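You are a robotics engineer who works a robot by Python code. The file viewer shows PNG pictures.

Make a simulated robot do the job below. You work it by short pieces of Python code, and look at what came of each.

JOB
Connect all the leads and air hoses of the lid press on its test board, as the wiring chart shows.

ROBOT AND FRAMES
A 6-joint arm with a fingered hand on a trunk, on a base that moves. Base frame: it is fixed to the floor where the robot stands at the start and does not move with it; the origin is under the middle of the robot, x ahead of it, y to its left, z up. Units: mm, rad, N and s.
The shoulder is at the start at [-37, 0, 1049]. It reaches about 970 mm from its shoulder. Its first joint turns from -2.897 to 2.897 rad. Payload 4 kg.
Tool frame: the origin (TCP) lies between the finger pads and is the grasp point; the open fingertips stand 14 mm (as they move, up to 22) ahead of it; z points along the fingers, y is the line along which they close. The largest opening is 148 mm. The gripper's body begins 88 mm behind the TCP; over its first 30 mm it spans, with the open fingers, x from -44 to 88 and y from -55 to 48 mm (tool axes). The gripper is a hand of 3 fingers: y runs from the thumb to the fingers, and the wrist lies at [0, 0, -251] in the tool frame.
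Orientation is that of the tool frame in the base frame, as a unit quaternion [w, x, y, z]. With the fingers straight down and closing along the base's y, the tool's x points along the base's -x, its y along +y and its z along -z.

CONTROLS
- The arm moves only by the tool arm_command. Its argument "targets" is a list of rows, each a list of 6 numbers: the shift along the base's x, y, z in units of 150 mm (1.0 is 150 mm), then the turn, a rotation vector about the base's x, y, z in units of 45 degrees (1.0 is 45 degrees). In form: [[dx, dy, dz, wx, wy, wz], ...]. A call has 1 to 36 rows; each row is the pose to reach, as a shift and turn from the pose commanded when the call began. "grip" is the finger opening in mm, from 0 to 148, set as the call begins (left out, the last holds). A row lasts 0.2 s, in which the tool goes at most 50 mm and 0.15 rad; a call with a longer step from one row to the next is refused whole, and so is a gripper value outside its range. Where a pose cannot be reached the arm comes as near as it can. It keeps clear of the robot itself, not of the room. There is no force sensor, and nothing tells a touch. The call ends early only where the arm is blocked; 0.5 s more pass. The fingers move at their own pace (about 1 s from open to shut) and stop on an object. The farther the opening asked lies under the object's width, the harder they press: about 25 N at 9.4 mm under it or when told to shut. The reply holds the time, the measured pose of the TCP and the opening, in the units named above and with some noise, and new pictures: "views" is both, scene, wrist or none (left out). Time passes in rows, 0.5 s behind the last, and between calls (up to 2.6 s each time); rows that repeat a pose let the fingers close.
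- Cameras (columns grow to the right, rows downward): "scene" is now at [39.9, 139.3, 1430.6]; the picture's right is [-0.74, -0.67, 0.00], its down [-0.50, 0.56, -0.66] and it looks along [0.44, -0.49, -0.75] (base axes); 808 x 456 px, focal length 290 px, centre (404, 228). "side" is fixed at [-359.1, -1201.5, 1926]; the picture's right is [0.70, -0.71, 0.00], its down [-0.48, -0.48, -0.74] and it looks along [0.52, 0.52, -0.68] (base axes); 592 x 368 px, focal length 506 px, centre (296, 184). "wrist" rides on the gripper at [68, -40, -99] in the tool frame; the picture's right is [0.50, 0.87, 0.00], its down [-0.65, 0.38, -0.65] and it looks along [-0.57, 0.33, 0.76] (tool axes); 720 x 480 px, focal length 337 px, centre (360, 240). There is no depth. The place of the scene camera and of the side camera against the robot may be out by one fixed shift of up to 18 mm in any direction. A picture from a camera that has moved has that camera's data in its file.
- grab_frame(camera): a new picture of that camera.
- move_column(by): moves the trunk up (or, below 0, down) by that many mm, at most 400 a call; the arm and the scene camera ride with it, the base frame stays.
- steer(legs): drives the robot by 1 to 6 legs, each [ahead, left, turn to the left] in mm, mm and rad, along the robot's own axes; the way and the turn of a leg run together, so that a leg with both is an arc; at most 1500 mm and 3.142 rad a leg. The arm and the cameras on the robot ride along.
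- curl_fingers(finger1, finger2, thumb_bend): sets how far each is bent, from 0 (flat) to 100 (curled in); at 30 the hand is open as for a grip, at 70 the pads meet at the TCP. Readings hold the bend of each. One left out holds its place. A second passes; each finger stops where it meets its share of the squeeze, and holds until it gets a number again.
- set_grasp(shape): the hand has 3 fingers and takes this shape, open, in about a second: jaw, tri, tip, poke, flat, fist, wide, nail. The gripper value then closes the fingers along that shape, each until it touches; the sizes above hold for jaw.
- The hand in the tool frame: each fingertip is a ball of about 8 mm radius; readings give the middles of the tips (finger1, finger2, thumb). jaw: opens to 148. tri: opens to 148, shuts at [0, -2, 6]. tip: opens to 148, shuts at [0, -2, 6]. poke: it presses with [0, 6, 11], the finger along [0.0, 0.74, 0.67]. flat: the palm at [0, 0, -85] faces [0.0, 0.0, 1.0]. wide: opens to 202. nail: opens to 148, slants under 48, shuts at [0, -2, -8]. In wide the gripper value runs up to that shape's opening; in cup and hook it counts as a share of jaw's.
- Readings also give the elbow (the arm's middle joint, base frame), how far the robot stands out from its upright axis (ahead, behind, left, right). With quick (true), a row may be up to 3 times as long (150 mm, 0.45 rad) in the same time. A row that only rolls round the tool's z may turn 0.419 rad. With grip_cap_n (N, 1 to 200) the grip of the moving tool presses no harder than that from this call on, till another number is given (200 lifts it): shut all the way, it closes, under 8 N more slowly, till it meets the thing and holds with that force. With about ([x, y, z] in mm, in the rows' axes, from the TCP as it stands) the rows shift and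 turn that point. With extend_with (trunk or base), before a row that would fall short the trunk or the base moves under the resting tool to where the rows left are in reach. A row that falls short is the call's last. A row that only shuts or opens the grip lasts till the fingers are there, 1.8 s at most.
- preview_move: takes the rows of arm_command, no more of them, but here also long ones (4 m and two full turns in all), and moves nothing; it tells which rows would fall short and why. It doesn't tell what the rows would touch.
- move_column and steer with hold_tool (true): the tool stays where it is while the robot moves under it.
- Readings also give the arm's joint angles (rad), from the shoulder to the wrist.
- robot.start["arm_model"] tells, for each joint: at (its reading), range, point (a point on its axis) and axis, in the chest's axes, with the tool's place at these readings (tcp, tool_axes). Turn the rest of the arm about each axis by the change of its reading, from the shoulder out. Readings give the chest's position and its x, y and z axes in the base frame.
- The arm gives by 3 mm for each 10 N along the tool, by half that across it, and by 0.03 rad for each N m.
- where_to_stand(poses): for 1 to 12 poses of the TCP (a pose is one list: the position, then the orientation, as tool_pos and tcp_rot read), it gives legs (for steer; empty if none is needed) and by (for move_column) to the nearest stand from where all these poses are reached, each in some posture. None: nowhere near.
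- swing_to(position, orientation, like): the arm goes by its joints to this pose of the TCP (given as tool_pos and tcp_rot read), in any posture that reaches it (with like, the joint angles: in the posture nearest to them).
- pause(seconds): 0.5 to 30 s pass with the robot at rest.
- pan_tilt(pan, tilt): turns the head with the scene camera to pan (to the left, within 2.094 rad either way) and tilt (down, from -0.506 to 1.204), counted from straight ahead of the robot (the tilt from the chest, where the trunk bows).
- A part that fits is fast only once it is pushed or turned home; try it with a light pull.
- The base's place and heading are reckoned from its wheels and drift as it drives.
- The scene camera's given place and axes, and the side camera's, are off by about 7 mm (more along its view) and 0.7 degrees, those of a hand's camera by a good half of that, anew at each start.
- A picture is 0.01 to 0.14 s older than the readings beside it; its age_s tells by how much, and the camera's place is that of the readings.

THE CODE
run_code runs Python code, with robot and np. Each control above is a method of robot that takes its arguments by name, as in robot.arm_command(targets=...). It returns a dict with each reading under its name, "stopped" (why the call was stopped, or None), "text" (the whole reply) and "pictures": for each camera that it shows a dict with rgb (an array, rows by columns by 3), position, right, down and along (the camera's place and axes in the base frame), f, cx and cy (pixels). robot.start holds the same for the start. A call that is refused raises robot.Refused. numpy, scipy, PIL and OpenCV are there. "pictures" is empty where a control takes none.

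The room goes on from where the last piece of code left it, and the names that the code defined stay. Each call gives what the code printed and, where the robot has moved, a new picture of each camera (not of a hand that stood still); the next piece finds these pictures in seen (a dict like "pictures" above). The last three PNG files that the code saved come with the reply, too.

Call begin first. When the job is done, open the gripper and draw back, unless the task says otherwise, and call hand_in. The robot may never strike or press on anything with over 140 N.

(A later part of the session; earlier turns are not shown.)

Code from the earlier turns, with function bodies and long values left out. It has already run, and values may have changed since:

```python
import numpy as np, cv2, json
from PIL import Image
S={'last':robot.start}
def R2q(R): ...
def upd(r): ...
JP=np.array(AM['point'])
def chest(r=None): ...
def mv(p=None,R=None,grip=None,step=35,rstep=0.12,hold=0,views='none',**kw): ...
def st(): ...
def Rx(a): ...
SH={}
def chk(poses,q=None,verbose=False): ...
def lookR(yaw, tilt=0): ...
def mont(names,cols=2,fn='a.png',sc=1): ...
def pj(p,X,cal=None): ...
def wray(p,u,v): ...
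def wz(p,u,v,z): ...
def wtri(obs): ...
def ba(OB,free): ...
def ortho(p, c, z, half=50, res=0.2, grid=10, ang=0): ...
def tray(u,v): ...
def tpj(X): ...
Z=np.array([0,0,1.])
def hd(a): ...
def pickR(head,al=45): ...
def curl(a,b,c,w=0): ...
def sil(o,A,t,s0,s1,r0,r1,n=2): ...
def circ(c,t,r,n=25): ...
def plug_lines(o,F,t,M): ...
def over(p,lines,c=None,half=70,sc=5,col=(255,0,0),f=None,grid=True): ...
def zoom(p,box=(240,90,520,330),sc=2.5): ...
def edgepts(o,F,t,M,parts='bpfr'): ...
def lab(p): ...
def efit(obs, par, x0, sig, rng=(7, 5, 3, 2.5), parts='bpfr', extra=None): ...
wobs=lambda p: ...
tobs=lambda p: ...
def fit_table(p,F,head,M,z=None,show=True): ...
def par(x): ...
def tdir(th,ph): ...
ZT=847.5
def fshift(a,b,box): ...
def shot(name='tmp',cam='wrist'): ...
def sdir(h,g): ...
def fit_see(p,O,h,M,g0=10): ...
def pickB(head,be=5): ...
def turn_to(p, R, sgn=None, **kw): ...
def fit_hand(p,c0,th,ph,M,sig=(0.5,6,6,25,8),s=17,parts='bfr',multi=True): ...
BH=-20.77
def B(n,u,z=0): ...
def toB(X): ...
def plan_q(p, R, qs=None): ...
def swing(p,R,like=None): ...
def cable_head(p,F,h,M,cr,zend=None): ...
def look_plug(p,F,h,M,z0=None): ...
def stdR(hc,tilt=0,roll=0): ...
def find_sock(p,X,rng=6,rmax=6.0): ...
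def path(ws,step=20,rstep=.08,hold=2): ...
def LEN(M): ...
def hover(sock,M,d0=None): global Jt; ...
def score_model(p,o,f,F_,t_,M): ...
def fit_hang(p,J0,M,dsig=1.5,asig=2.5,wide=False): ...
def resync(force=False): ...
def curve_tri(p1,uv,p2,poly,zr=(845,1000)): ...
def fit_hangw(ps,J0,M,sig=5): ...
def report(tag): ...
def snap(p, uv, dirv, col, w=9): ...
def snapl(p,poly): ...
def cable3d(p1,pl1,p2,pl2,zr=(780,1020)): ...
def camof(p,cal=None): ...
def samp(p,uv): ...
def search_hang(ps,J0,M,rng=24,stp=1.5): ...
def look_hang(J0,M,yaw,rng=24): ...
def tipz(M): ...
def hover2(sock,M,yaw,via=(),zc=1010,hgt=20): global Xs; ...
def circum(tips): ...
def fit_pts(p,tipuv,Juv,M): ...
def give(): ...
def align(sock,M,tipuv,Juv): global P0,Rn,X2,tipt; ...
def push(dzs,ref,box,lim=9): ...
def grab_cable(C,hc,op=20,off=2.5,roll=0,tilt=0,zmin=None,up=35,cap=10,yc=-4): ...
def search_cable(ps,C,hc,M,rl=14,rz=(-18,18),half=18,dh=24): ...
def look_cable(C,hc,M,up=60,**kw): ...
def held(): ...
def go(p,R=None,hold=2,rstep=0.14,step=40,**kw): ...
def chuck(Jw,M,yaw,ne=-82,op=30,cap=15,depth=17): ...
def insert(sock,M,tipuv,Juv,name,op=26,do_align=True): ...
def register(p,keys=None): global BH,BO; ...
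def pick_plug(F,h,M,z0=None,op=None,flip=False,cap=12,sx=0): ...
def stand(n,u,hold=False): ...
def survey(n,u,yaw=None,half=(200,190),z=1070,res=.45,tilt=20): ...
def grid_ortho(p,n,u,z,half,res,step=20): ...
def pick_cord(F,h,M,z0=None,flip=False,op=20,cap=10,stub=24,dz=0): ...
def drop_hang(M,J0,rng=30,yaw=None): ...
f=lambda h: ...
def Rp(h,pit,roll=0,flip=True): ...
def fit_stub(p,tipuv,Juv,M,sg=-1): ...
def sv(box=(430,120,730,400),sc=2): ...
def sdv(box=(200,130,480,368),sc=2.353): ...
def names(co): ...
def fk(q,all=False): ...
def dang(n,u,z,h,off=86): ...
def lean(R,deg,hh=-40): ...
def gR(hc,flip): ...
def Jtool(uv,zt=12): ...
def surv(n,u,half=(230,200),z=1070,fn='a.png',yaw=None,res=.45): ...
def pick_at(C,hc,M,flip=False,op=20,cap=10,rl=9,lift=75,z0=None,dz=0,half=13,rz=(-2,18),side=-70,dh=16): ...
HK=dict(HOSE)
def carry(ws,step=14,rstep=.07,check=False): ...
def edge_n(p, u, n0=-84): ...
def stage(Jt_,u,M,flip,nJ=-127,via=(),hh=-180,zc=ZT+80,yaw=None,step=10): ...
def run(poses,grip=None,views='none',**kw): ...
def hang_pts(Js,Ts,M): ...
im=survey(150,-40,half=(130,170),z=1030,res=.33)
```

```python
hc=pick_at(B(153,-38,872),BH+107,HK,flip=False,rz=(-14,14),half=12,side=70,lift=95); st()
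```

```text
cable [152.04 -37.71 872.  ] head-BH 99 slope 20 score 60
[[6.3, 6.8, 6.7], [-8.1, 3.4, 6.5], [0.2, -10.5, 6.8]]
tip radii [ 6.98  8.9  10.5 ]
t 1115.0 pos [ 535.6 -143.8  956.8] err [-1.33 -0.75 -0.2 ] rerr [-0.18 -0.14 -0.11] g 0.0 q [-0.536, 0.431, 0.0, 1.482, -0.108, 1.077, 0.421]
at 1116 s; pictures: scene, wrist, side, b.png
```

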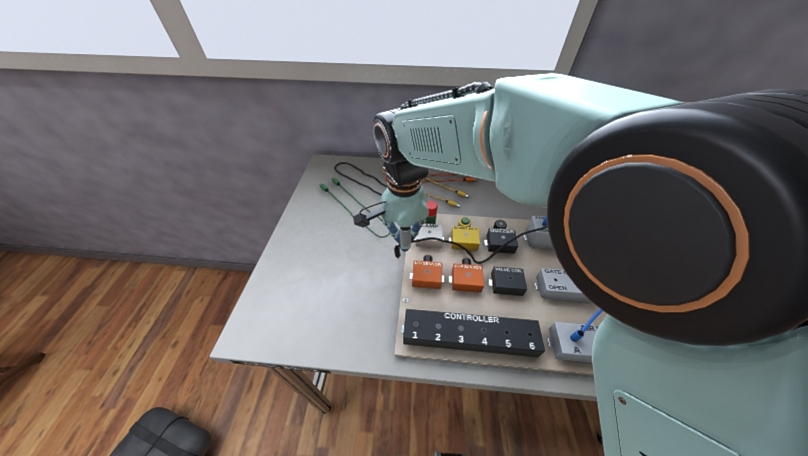

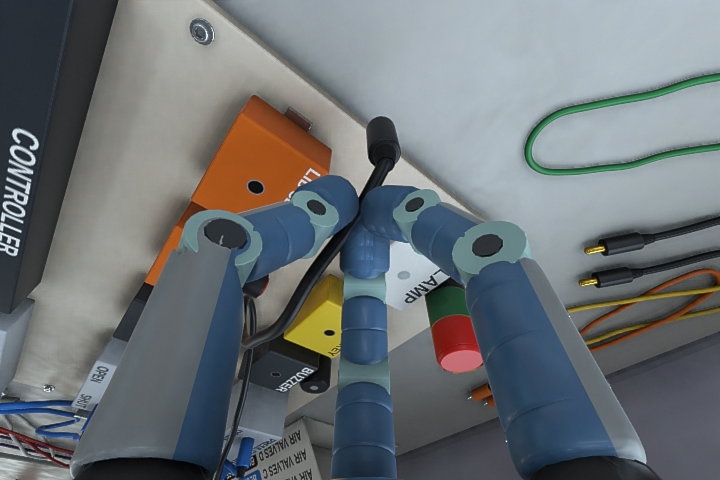

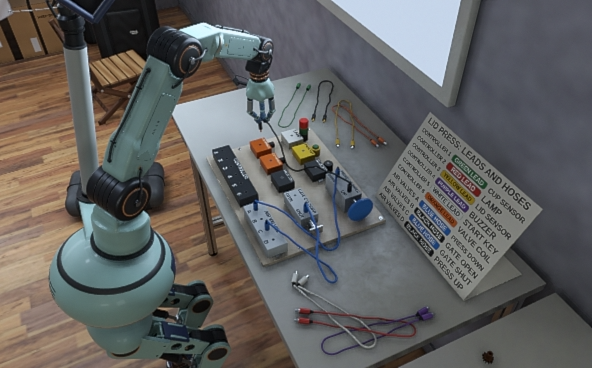

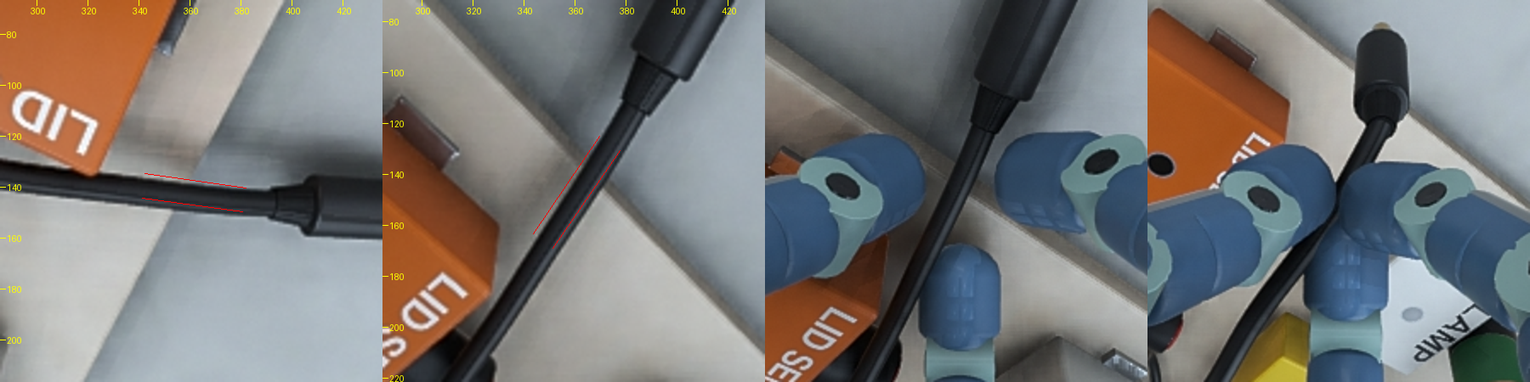

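```python
Jt_=Jtool((386,162),14); print(Jt_)
via=[(B(130,-10,1060),gR(BH+105,False)),(B(30,80,1130),gR(BH+130,False)),(B(-50,270,1140),gR(BH+165,False)),(B(-70,450,1090),gR(BH+185,False)),(B(-90,520,1000),gR(BH+190,False))]
Jw=stage(Jt_,520,HK,False,nJ=-128,via=via,step=14)
```

```text
[22.72 -3.74 14.  ]
tip radii [ 6.98  8.   10.5 ]
J [  85.84 -566.67  833.42] B [-115.05  517.97  833.42] lean [ 0.72 -0.54] score [np.float32(11.4), np.float32(15.1)]
edge (np.float64(-80.0), np.float32(20.160774))
at 1149 s; pictures: scene, wrist, side, b.png, a.png
```

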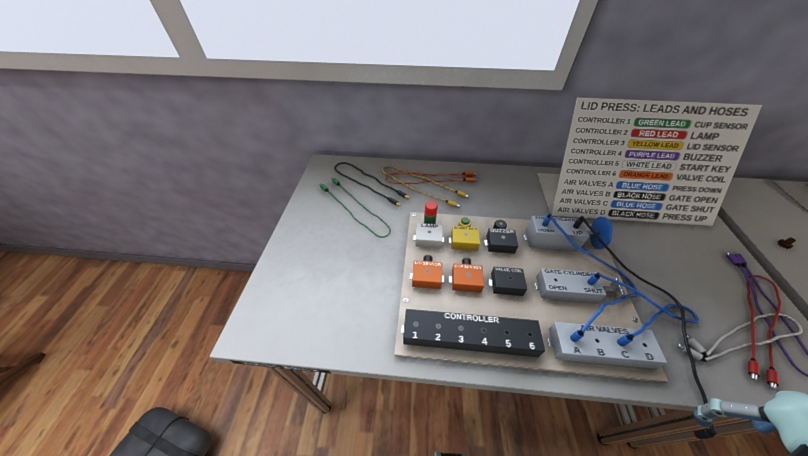

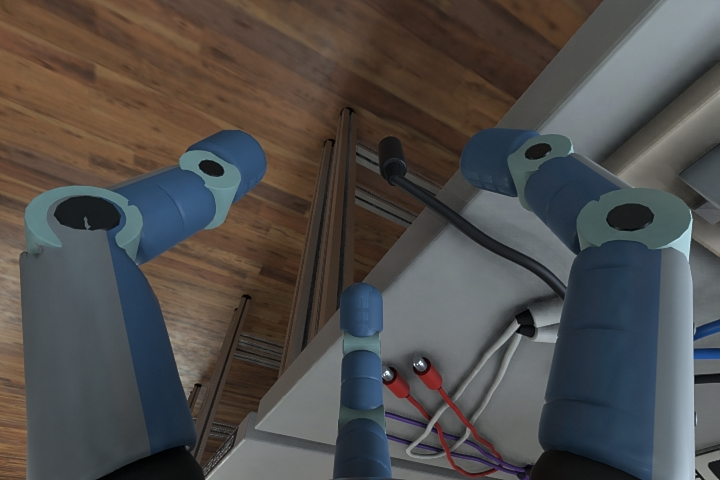

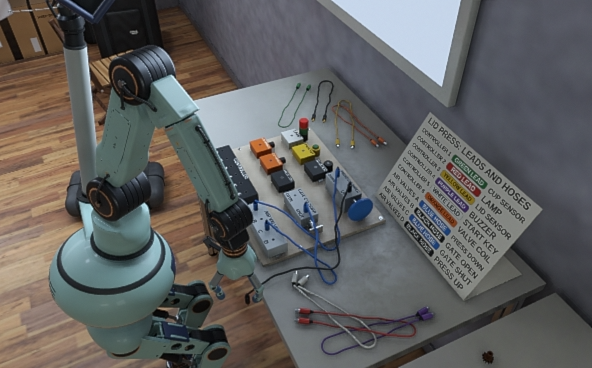

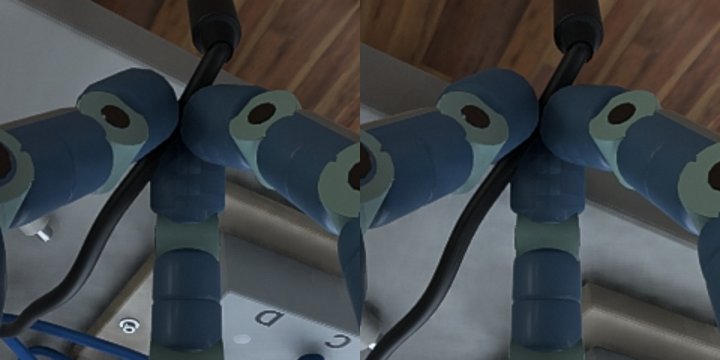

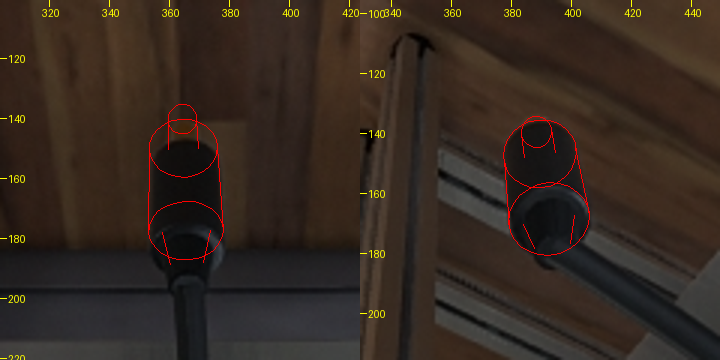

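```python
Jw,ims=hang_pts([(366,196),(393,179.5)],[(364,146),(388,140)],HK); mont(ims,2); print(edge_n(SH['oh2'],518))
```

```text
[-115.67  517.42  838.99] [ 1.  -1.4  1.7 -2.3  1.1  2.5 -0.1  1.5]
(np.float64(-82.25), np.float32(22.985767))
at 1149 s; pictures: a.png
```

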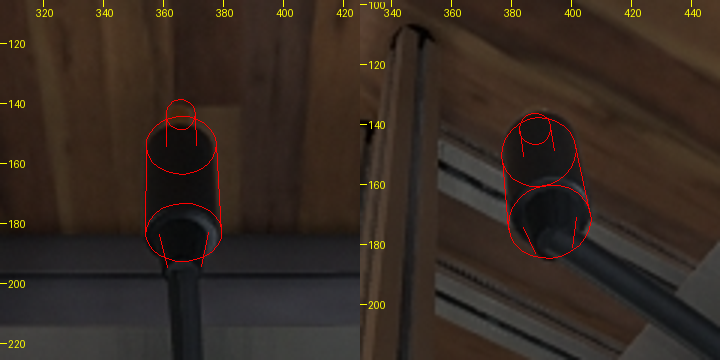

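```python
ims=chuck(Jw,HK,BH-60,ne=-81); mont(ims,2,'b.png')
im=hover2('D',HK,BH-90,via=[(B(-70,510,1010),BH-70)]); Image.fromarray(im).save('a.png')
```

```text
dist 34.7 need 32.8
[[10.6, 6.2, 3.7], [-9.4, 6.1, 3.5], [-0.8, -12.5, 3.6]] 15.3 centre [ 0.63 -0.54]
t 1163.3 pos [ 225.4 -518.2  953.6] err [-1.92 -0.2  -0.2 ] rerr [-0.11 -0.04 -0.02] g 15.2 q [0.562, 0.033, 0.0, 2.126, 0.131, 0.834, -0.122]
[[10.6, 6.2, 3.7], [-11.7, 5.4, 4.0], [-0.8, -12.5, 3.6]]
socket vs map [1.1 1.7 0. ] 52
at 1163 s; pictures: scene, wrist, side, b.png, a.png
```

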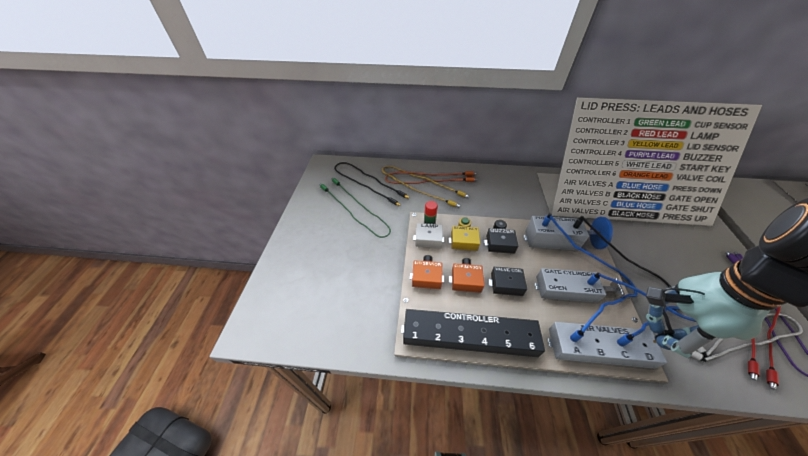

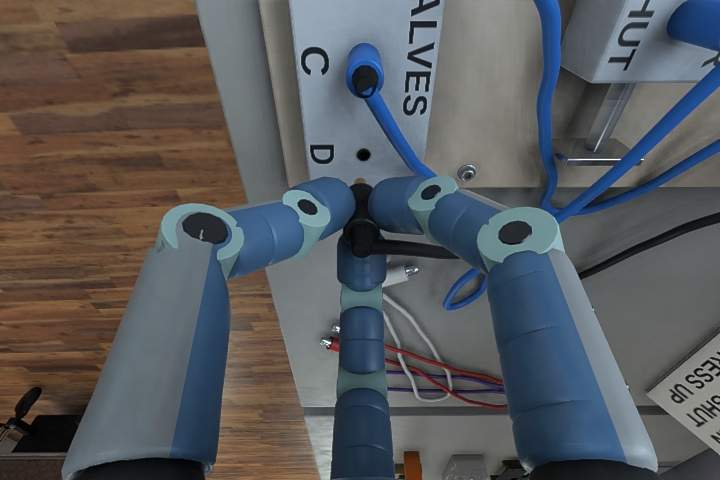

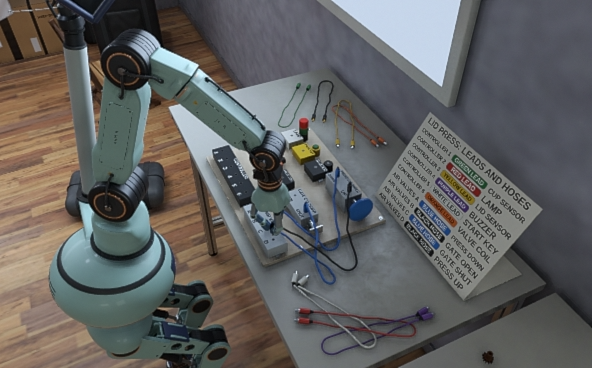

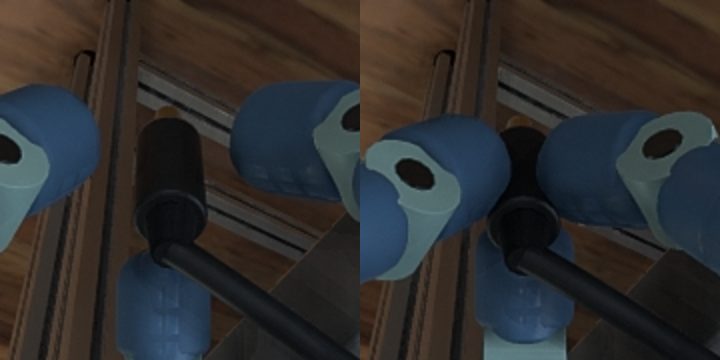

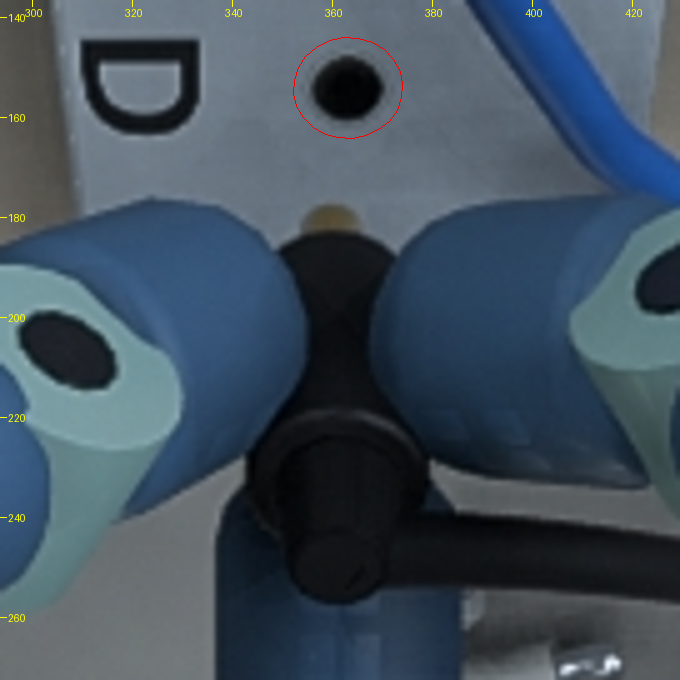

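```python
insert('D',HK,(359.6,183),(361,250),'black1')
```

```text
chuck [-0.89 -0.87 17.88  0.15 -0.59] c0 [-0.34  0.04] tip [-1.21 -0.95 38.87] cost 0.6
again [0.3 0.1 0. ] 44
-1:-2.0/-1.0 -4:-4.1/-0.1 -7:-5.3/1.7 -10:-8.0/2.0 -13:-9.9/3.1 -16:-11.4/4.6 -18.5:-14.5/4.0 -21:-15.4/5.6 -23.5:-15.7/7.8 cone [-0.   4.1] centre [-0.23 -0.81]
pull: give -0.1 cone [-0.1  0.9]
seated face vs socket [-0.28 -0.86 -1.86]
{'A': 'blue1', 'down': 'blue1', 'C': 'blue2', 'shut': 'blue2', 'up': 'black1', 'D': 'black1'}
at 1183 s; pictures: scene, wrist, side, a.png
```

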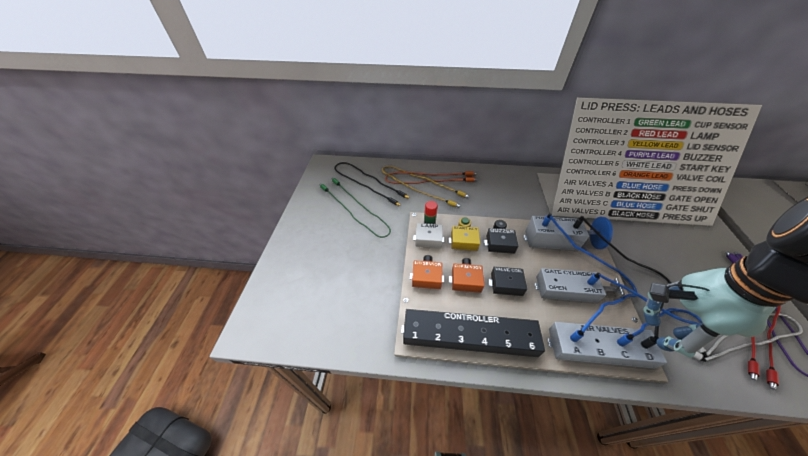

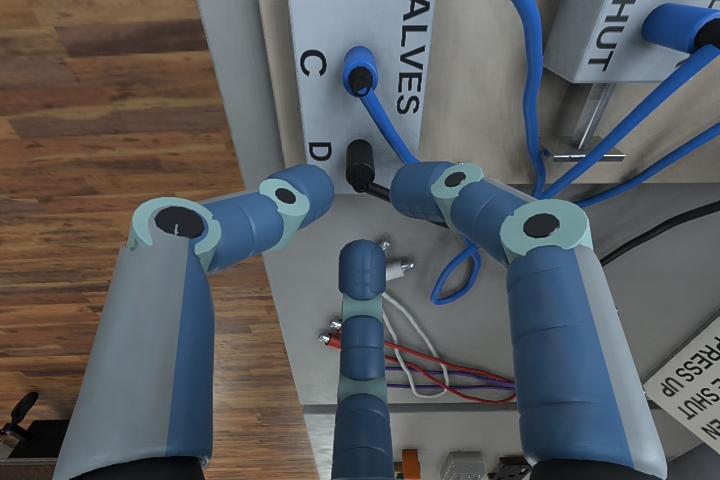

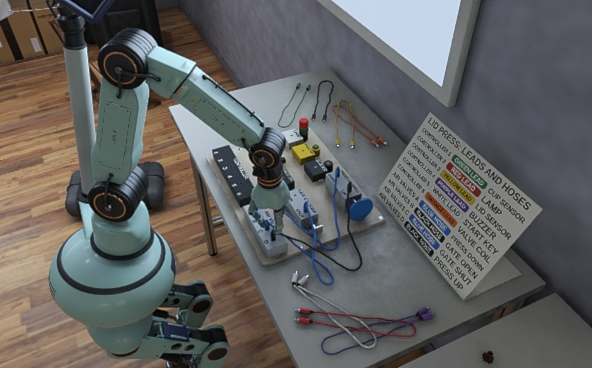

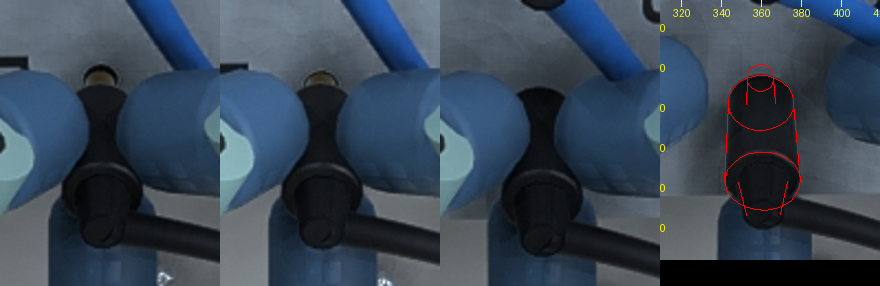

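```python
mv(np.r_[S['p'][:2],1070],step=20)
go(B(90,250,1120),lookR(BH,10),grip=100)
def wts(P,R):
    r=robot.where_to_stand(poses=[[*map(float,P),*R2q(R)]]); print(r['text'][:400].replace('\n',' | '))
wts(B(410,-148,866),gR(BH-120,True)); wts(B(405,25,866),gR(BH-110,True)); wts(B(500,0,866),gR(BH-90,True))
print(S['last']['stands out'],toB(np.array(S['last']['chest position'])),JP[:2], S['last']['trunk travel left (down, up)'])
c_,C_=chest(); print(toB(c_+C_@JP[1]))
```

```text
legs: [[225.0, 225.0, 0.0]] | by: -100.0
legs: [[225.0, 0.0, 0.0]] | by: -100.0
legs: [[225.0, 150.0, 0.0]] | by: -100.0
[481.0, 309.0, 332.0, 260.0] [-367.72  230.97 1053.3 ] [[  30.     0.  -167.5]
 [  30.     0.     0. ]] [-200.0, 117.0]
[-338.2   231.04 1047.94]
at 1187 s; pictures: scene, wrist, side
```

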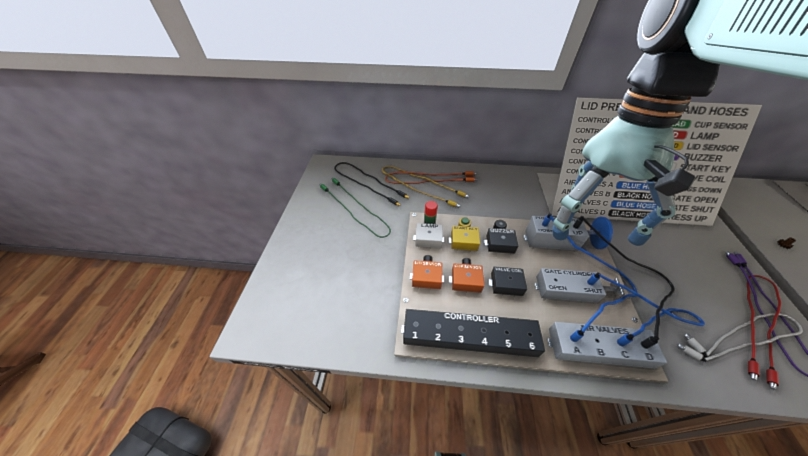

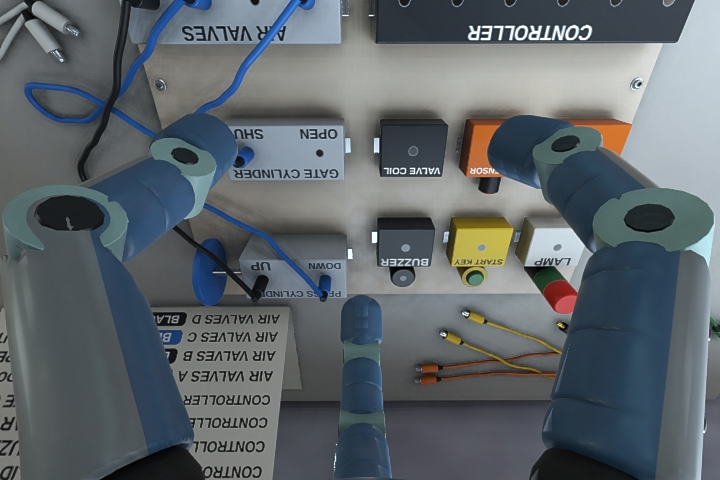

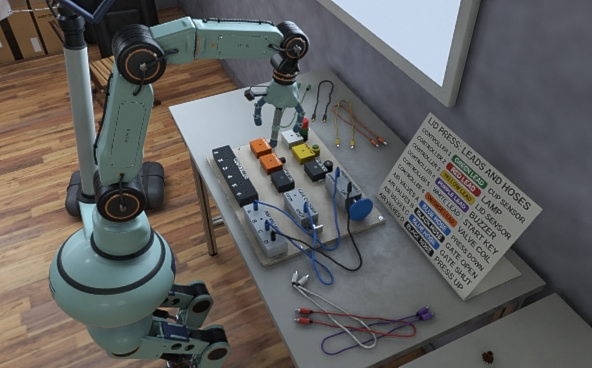

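```python
go(B(-70,280,1130),lookR(BH-90,25),grip=140,hold=4); resync(); a=shot('gap0')
go(B(-10,280,1130),lookR(BH-90,25),hold=4); resync(); b=shot('gap1')
mont([a['rgb'],b['rgb']],2); print(toB(camof(a)[0]),toB(camof(b)[0]))
```

```text
[ -71.86  248.1  1252.93] [ -11.86  248.1  1252.93]
at 1192 s; pictures: scene, wrist, side, a.png
```

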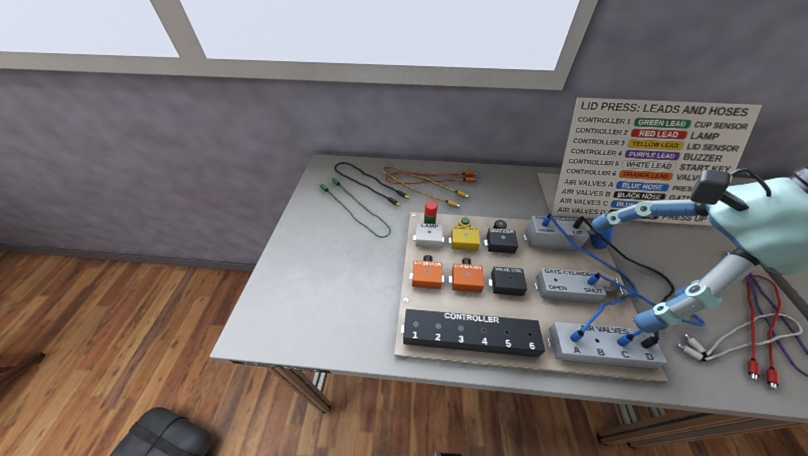

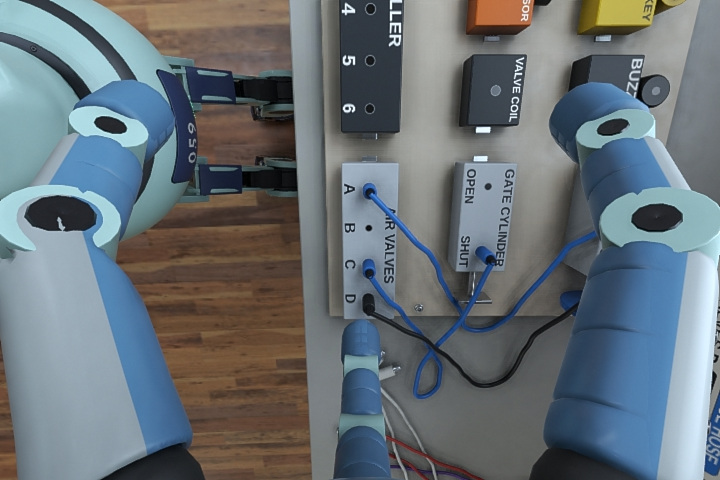

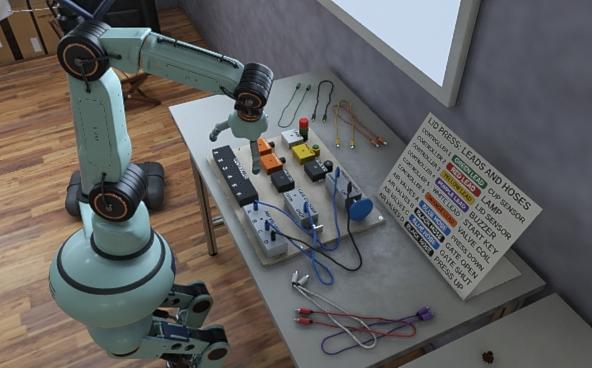

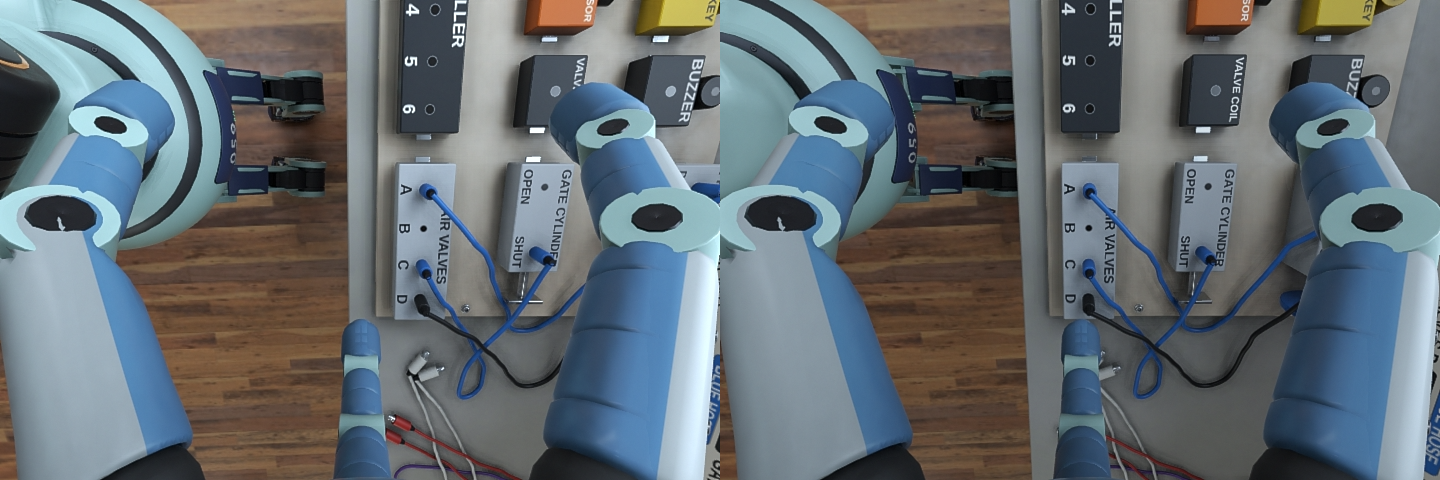

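```python
print(toB(wtri([(a,238,135),(b,198,135)])[0]))
go(B(100,230,1120),lookR(BH,10),grip=100)
stand(-290,-50); stand(-215,-50)
upd(robot.pan_tilt(pan=0.3,tilt=0.85))
upd(robot.set_grasp(shape='wide'))
go(B(90,100,1070),lookR(BH,10),hold=4); resync(); register(shot('reg'))
go(B(400,-90,1080),lookR(BH,10),hold=4); resync(); a=shot('pr0')
Image.fromarray(grid_ortho(a,440,-80,ZT+5,(190,300),.5)).save('a.png')
upd(robot.set_grasp(shape='jaw')); st()
```

```text
[-252.98  234.96  719.05]
stand [-291.56  -53.48    0.  ] -0.365
stand [-213.25  -46.46    0.  ] -0.37
register 6 shift [-4.1  -0.27] turn -0.06
Traceback (most recent call last):
  File "code138", line 7, in <module>
    go(B(400,-90,1080),lookR(BH,10),hold=4); resync(); a=shot('pr0')
    ~~^^^^^^^^^^^^^^^^^^^^^^^^^^^^^^^^^^^^^
  File "code72", line 8, in go
    if c2[0]<0.03 or c2[1]>0.6: raise Exception('bad path %s %s'%(c,c2))
                                ^^^^^^^^^^^^^^^^^^^^^^^^^^^^^^^^^^^^^^^^
Exception: bad path (-9, np.float64(0.3251839127956063), array([-0.07,  0.67,  0.  ,  0.69, -0.  ,  1.76, -0.98])) (-9, np.float64(0.16702945421117055), array([-0.07,  0.92,  0.  ,  0.19, -0.  ,  2.03, -7.26]))
at 1204 s; pictures: scene, wrist, side
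```

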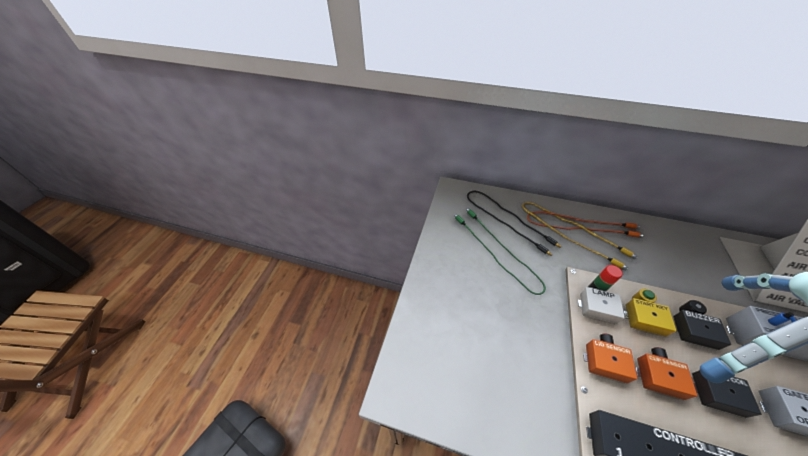

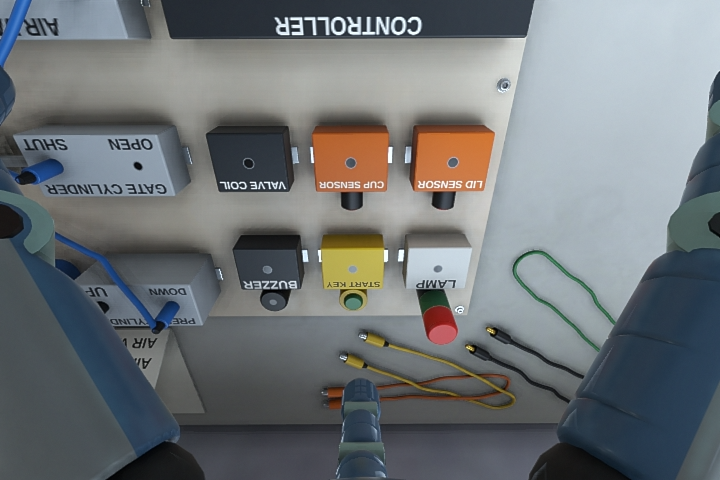

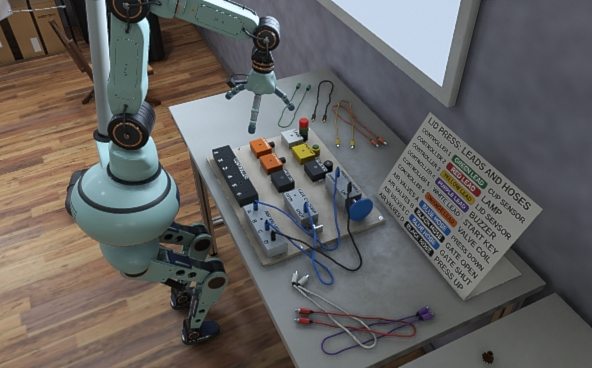

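```python
go(B(370,-90,1060),lookR(BH,0),hold=4); resync(); a=shot('pr0')
Image.fromarray(grid_ortho(a,450,-80,ZT+5,(170,290),.5)).save('a.png')
upd(robot.set_grasp(shape='jaw')); st()
```

```text
t 1207.1 pos [ 751.6 -171.8 1059.8] err [ 0.24 -0.43 -0.2 ] rerr [ 0.36 -0.04 -0.05] g 147.1 q [-0.075, 0.52, 0.0, 0.977, -0.009, 1.464, -0.974]
at 1207 s; pictures: scene, wrist, side, a.png
```

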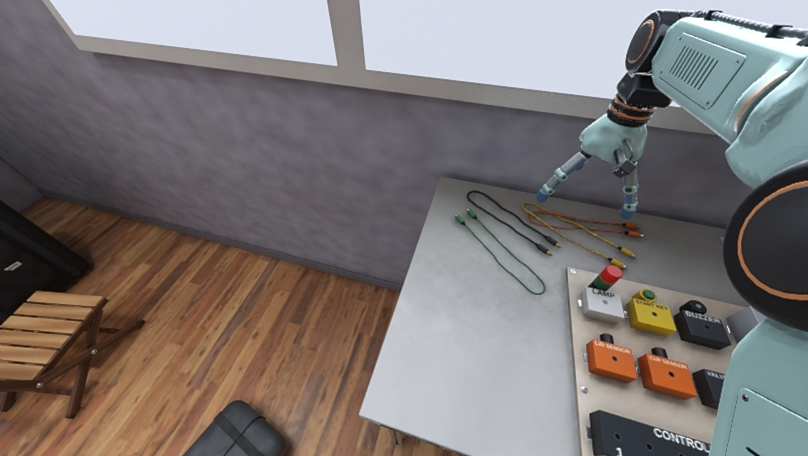

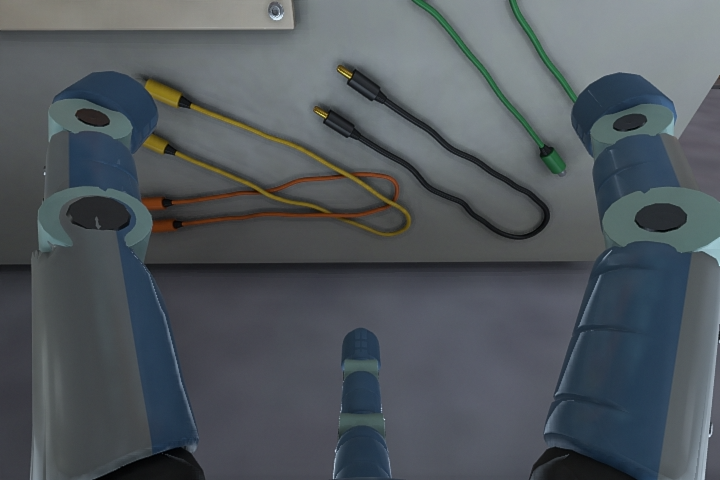

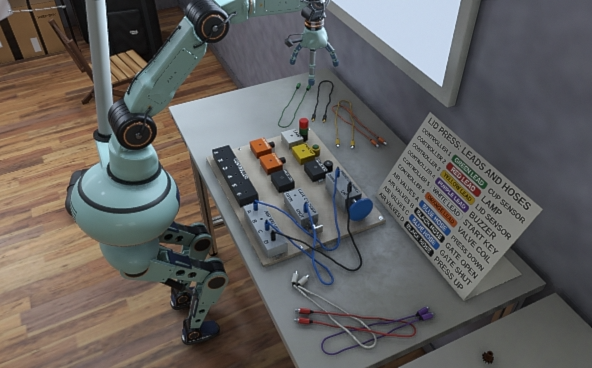

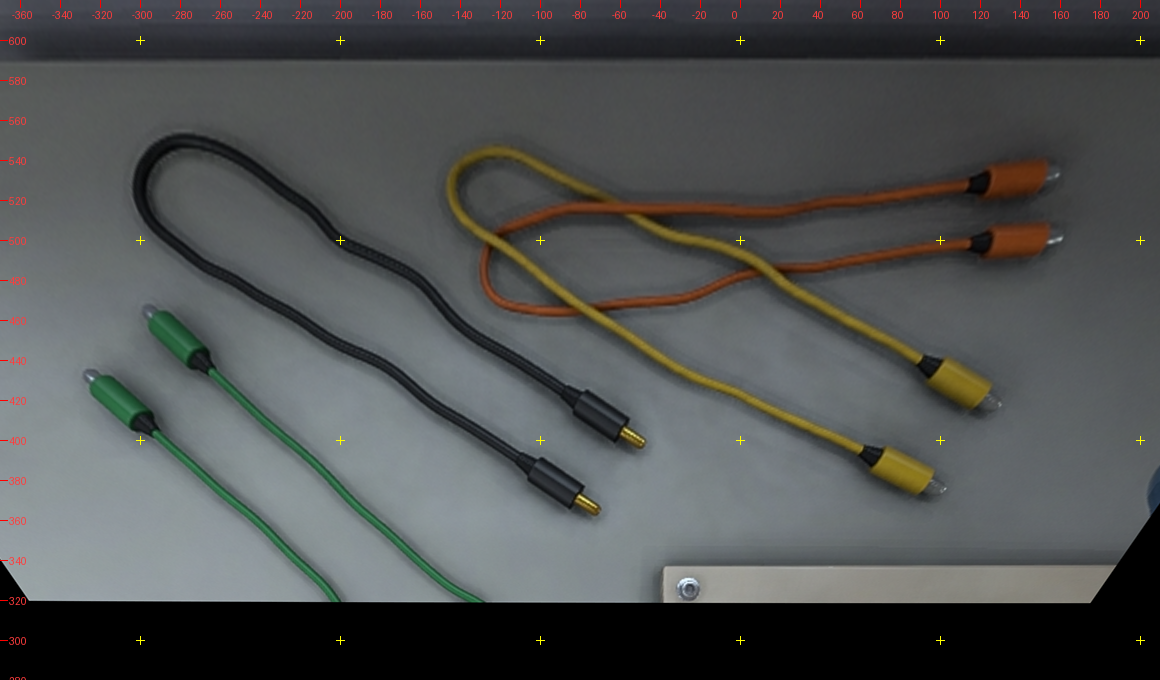

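```python
hc=pick_at(B(405,-134),BH-122,HK,flip=True,dz=-0.6,rz=(-1,6),lift=85); st()
```

```text
cable [ 403.3  -135.06  850.  ] head-BH -122 slope -10 score 57
[[9.1, 5.2, 7.8], [-7.6, 6.3, 7.2], [-0.6, -8.6, 7.4]]
tip radii [9.34 9.87 8.4 ]
t 1223.3 pos [ 802.  -146.   932.4] err [ 1.05 -1.68  0.2 ] rerr [-0.22 -0.07  0.07] g 0.0 q [-0.138, 0.724, 0.0, 0.974, -0.03, 1.262, 0.7]
at 1223 s; pictures: scene, wrist, side, b.png
```

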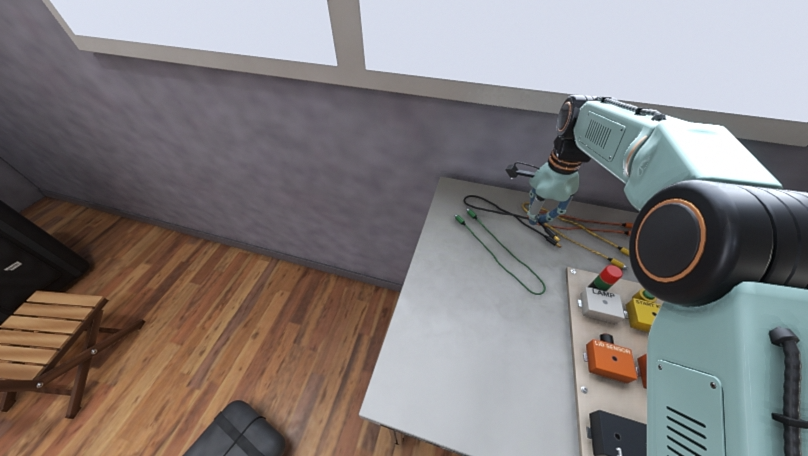

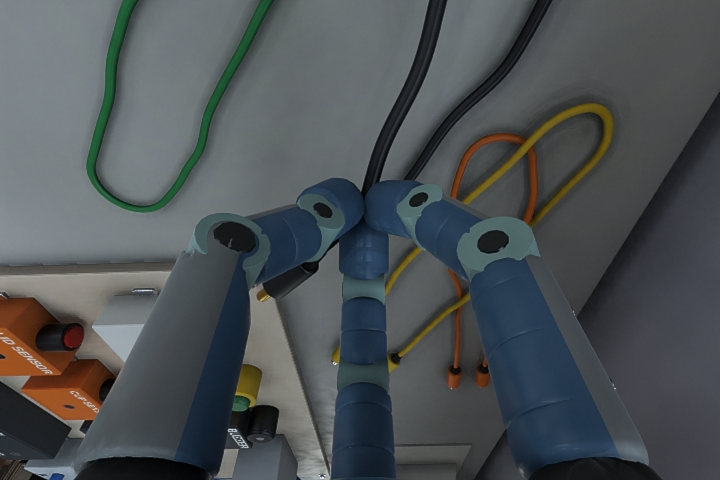

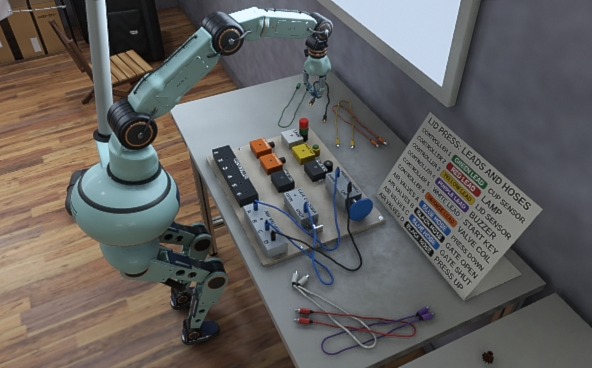

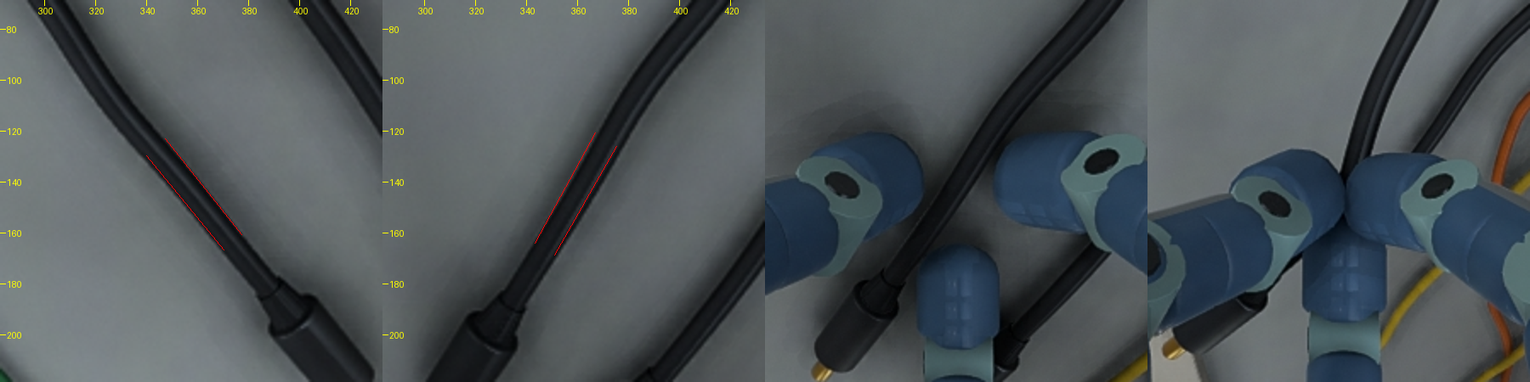

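```python
Jt_=Jtool((313,264),16); print(Jt_)
carry([(B(300,-140,ZT+110),gR(BH-160,True)),(B(150,-170,ZT+110),gR(BH-180,True))],step=14)
a=sv((330,120,730,456),1.5)
stand(-322,60,hold=True); print(toB(S['p'])); upd(robot.pan_tilt(pan=0.2,tilt=0.85))
b=sv((270,120,670,456),1.5); mont([a,b],2,'c.png')
Jw=stage(Jt_,-185,HK,True,nJ=-134,via=[(B(20,-185,ZT+90),gR(BH-180,True))],step=14)
```

```text
[-40.03  -4.15  16.  ]
tip radii [8.02 9.87 8.4 ]
stand [-321.43   58.82    0.  ] -0.372
[ 150.62 -169.72  959.  ]
tip radii [8.02 9.87 8.4 ]
J [314.52  98.86 851.64] B [-134.46 -186.81  851.64] lean [-3.09  7.96] score [np.float32(20.1), np.float32(5.4)]
edge (np.float64(-91.5), np.float32(64.14682))
at 1254 s; pictures: scene, wrist, side, c.png, b.png, a.png
```

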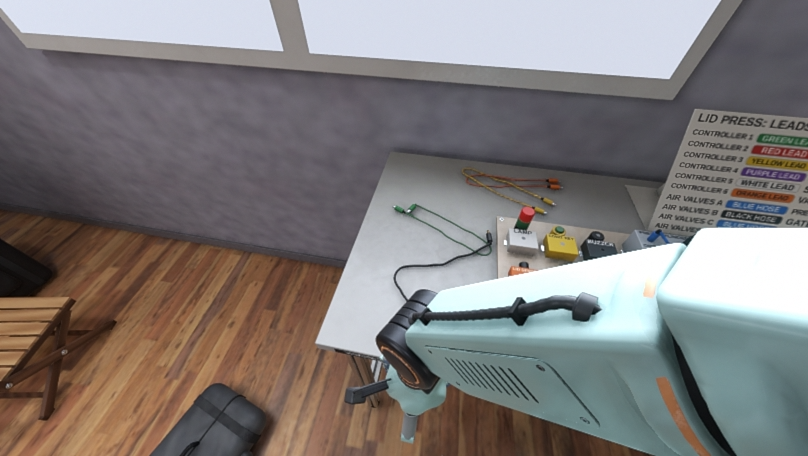

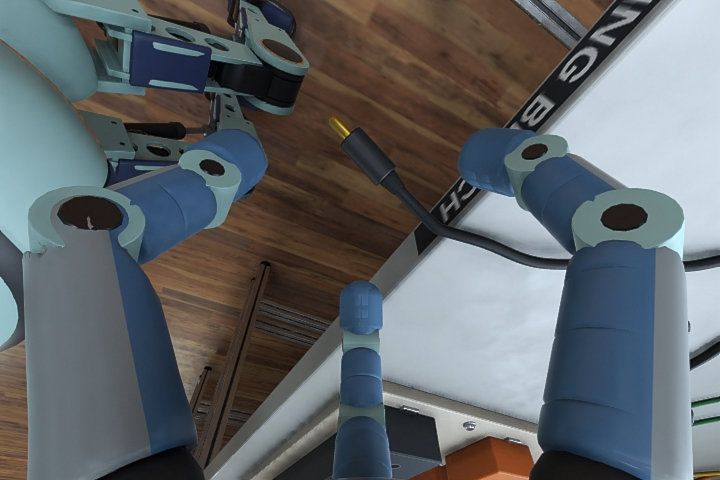

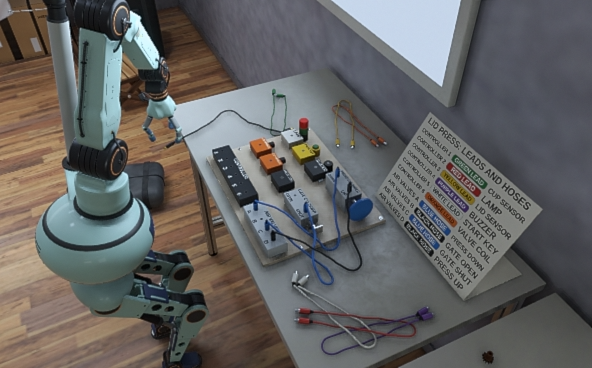

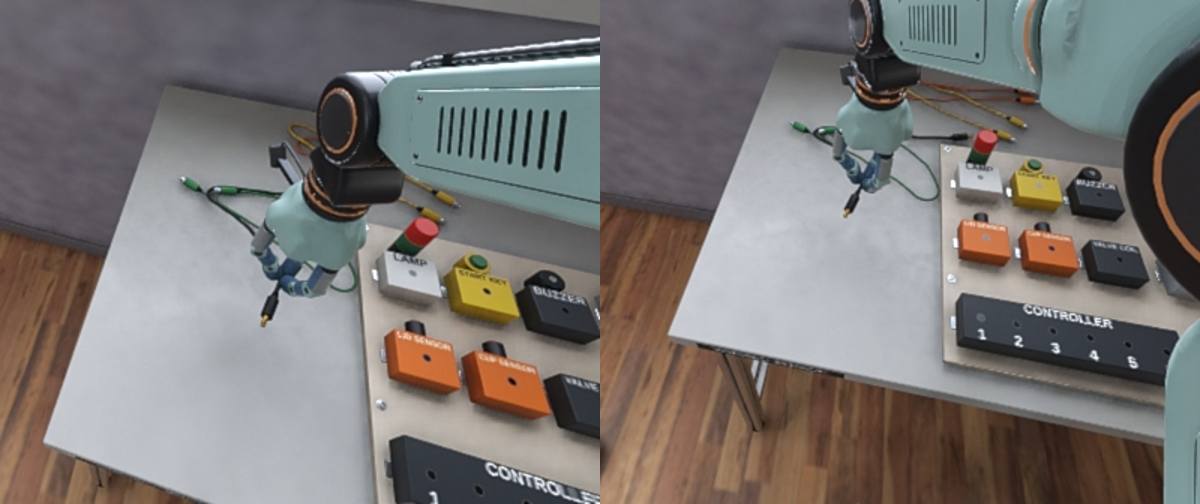

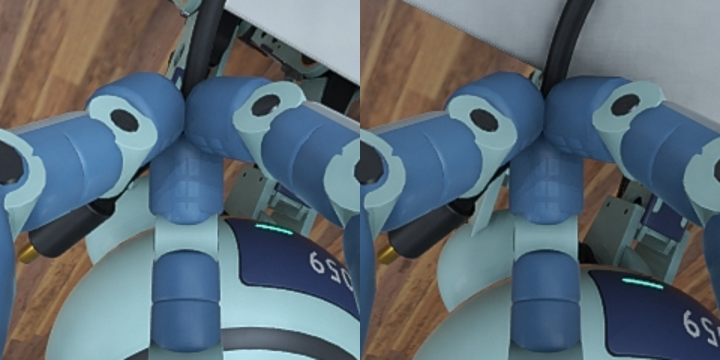

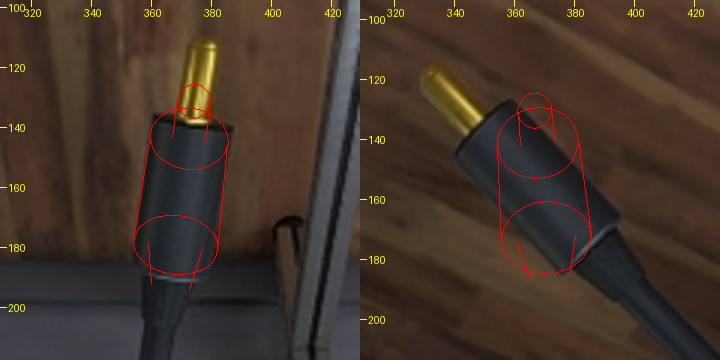

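```python
mv(S['p']+Z*110,step=15)
upd(robot.set_grasp(shape='wide'))
go(B(70,100,1070),lookR(BH,10),hold=4); resync(); register(shot('reg'))
im=survey(190,-150,half=(230,210),z=1050,res=.45,tilt=12); Image.fromarray(im).save('a.png')
upd(robot.set_grasp(shape='jaw')); st()
```

```text
register 10 shift [1.44 0.88] turn -0.21
t 1262.9 pos [ 579.2  -40.3 1049. ] err [ 0.41  0.03 -1.  ] rerr [ 0.01 -0.04  0.12] g 148.2 q [-0.387, 0.504, 0.0, 1.077, 0.01, 1.588, -0.661]
at 1263 s; pictures: scene, wrist, side, a.png
```

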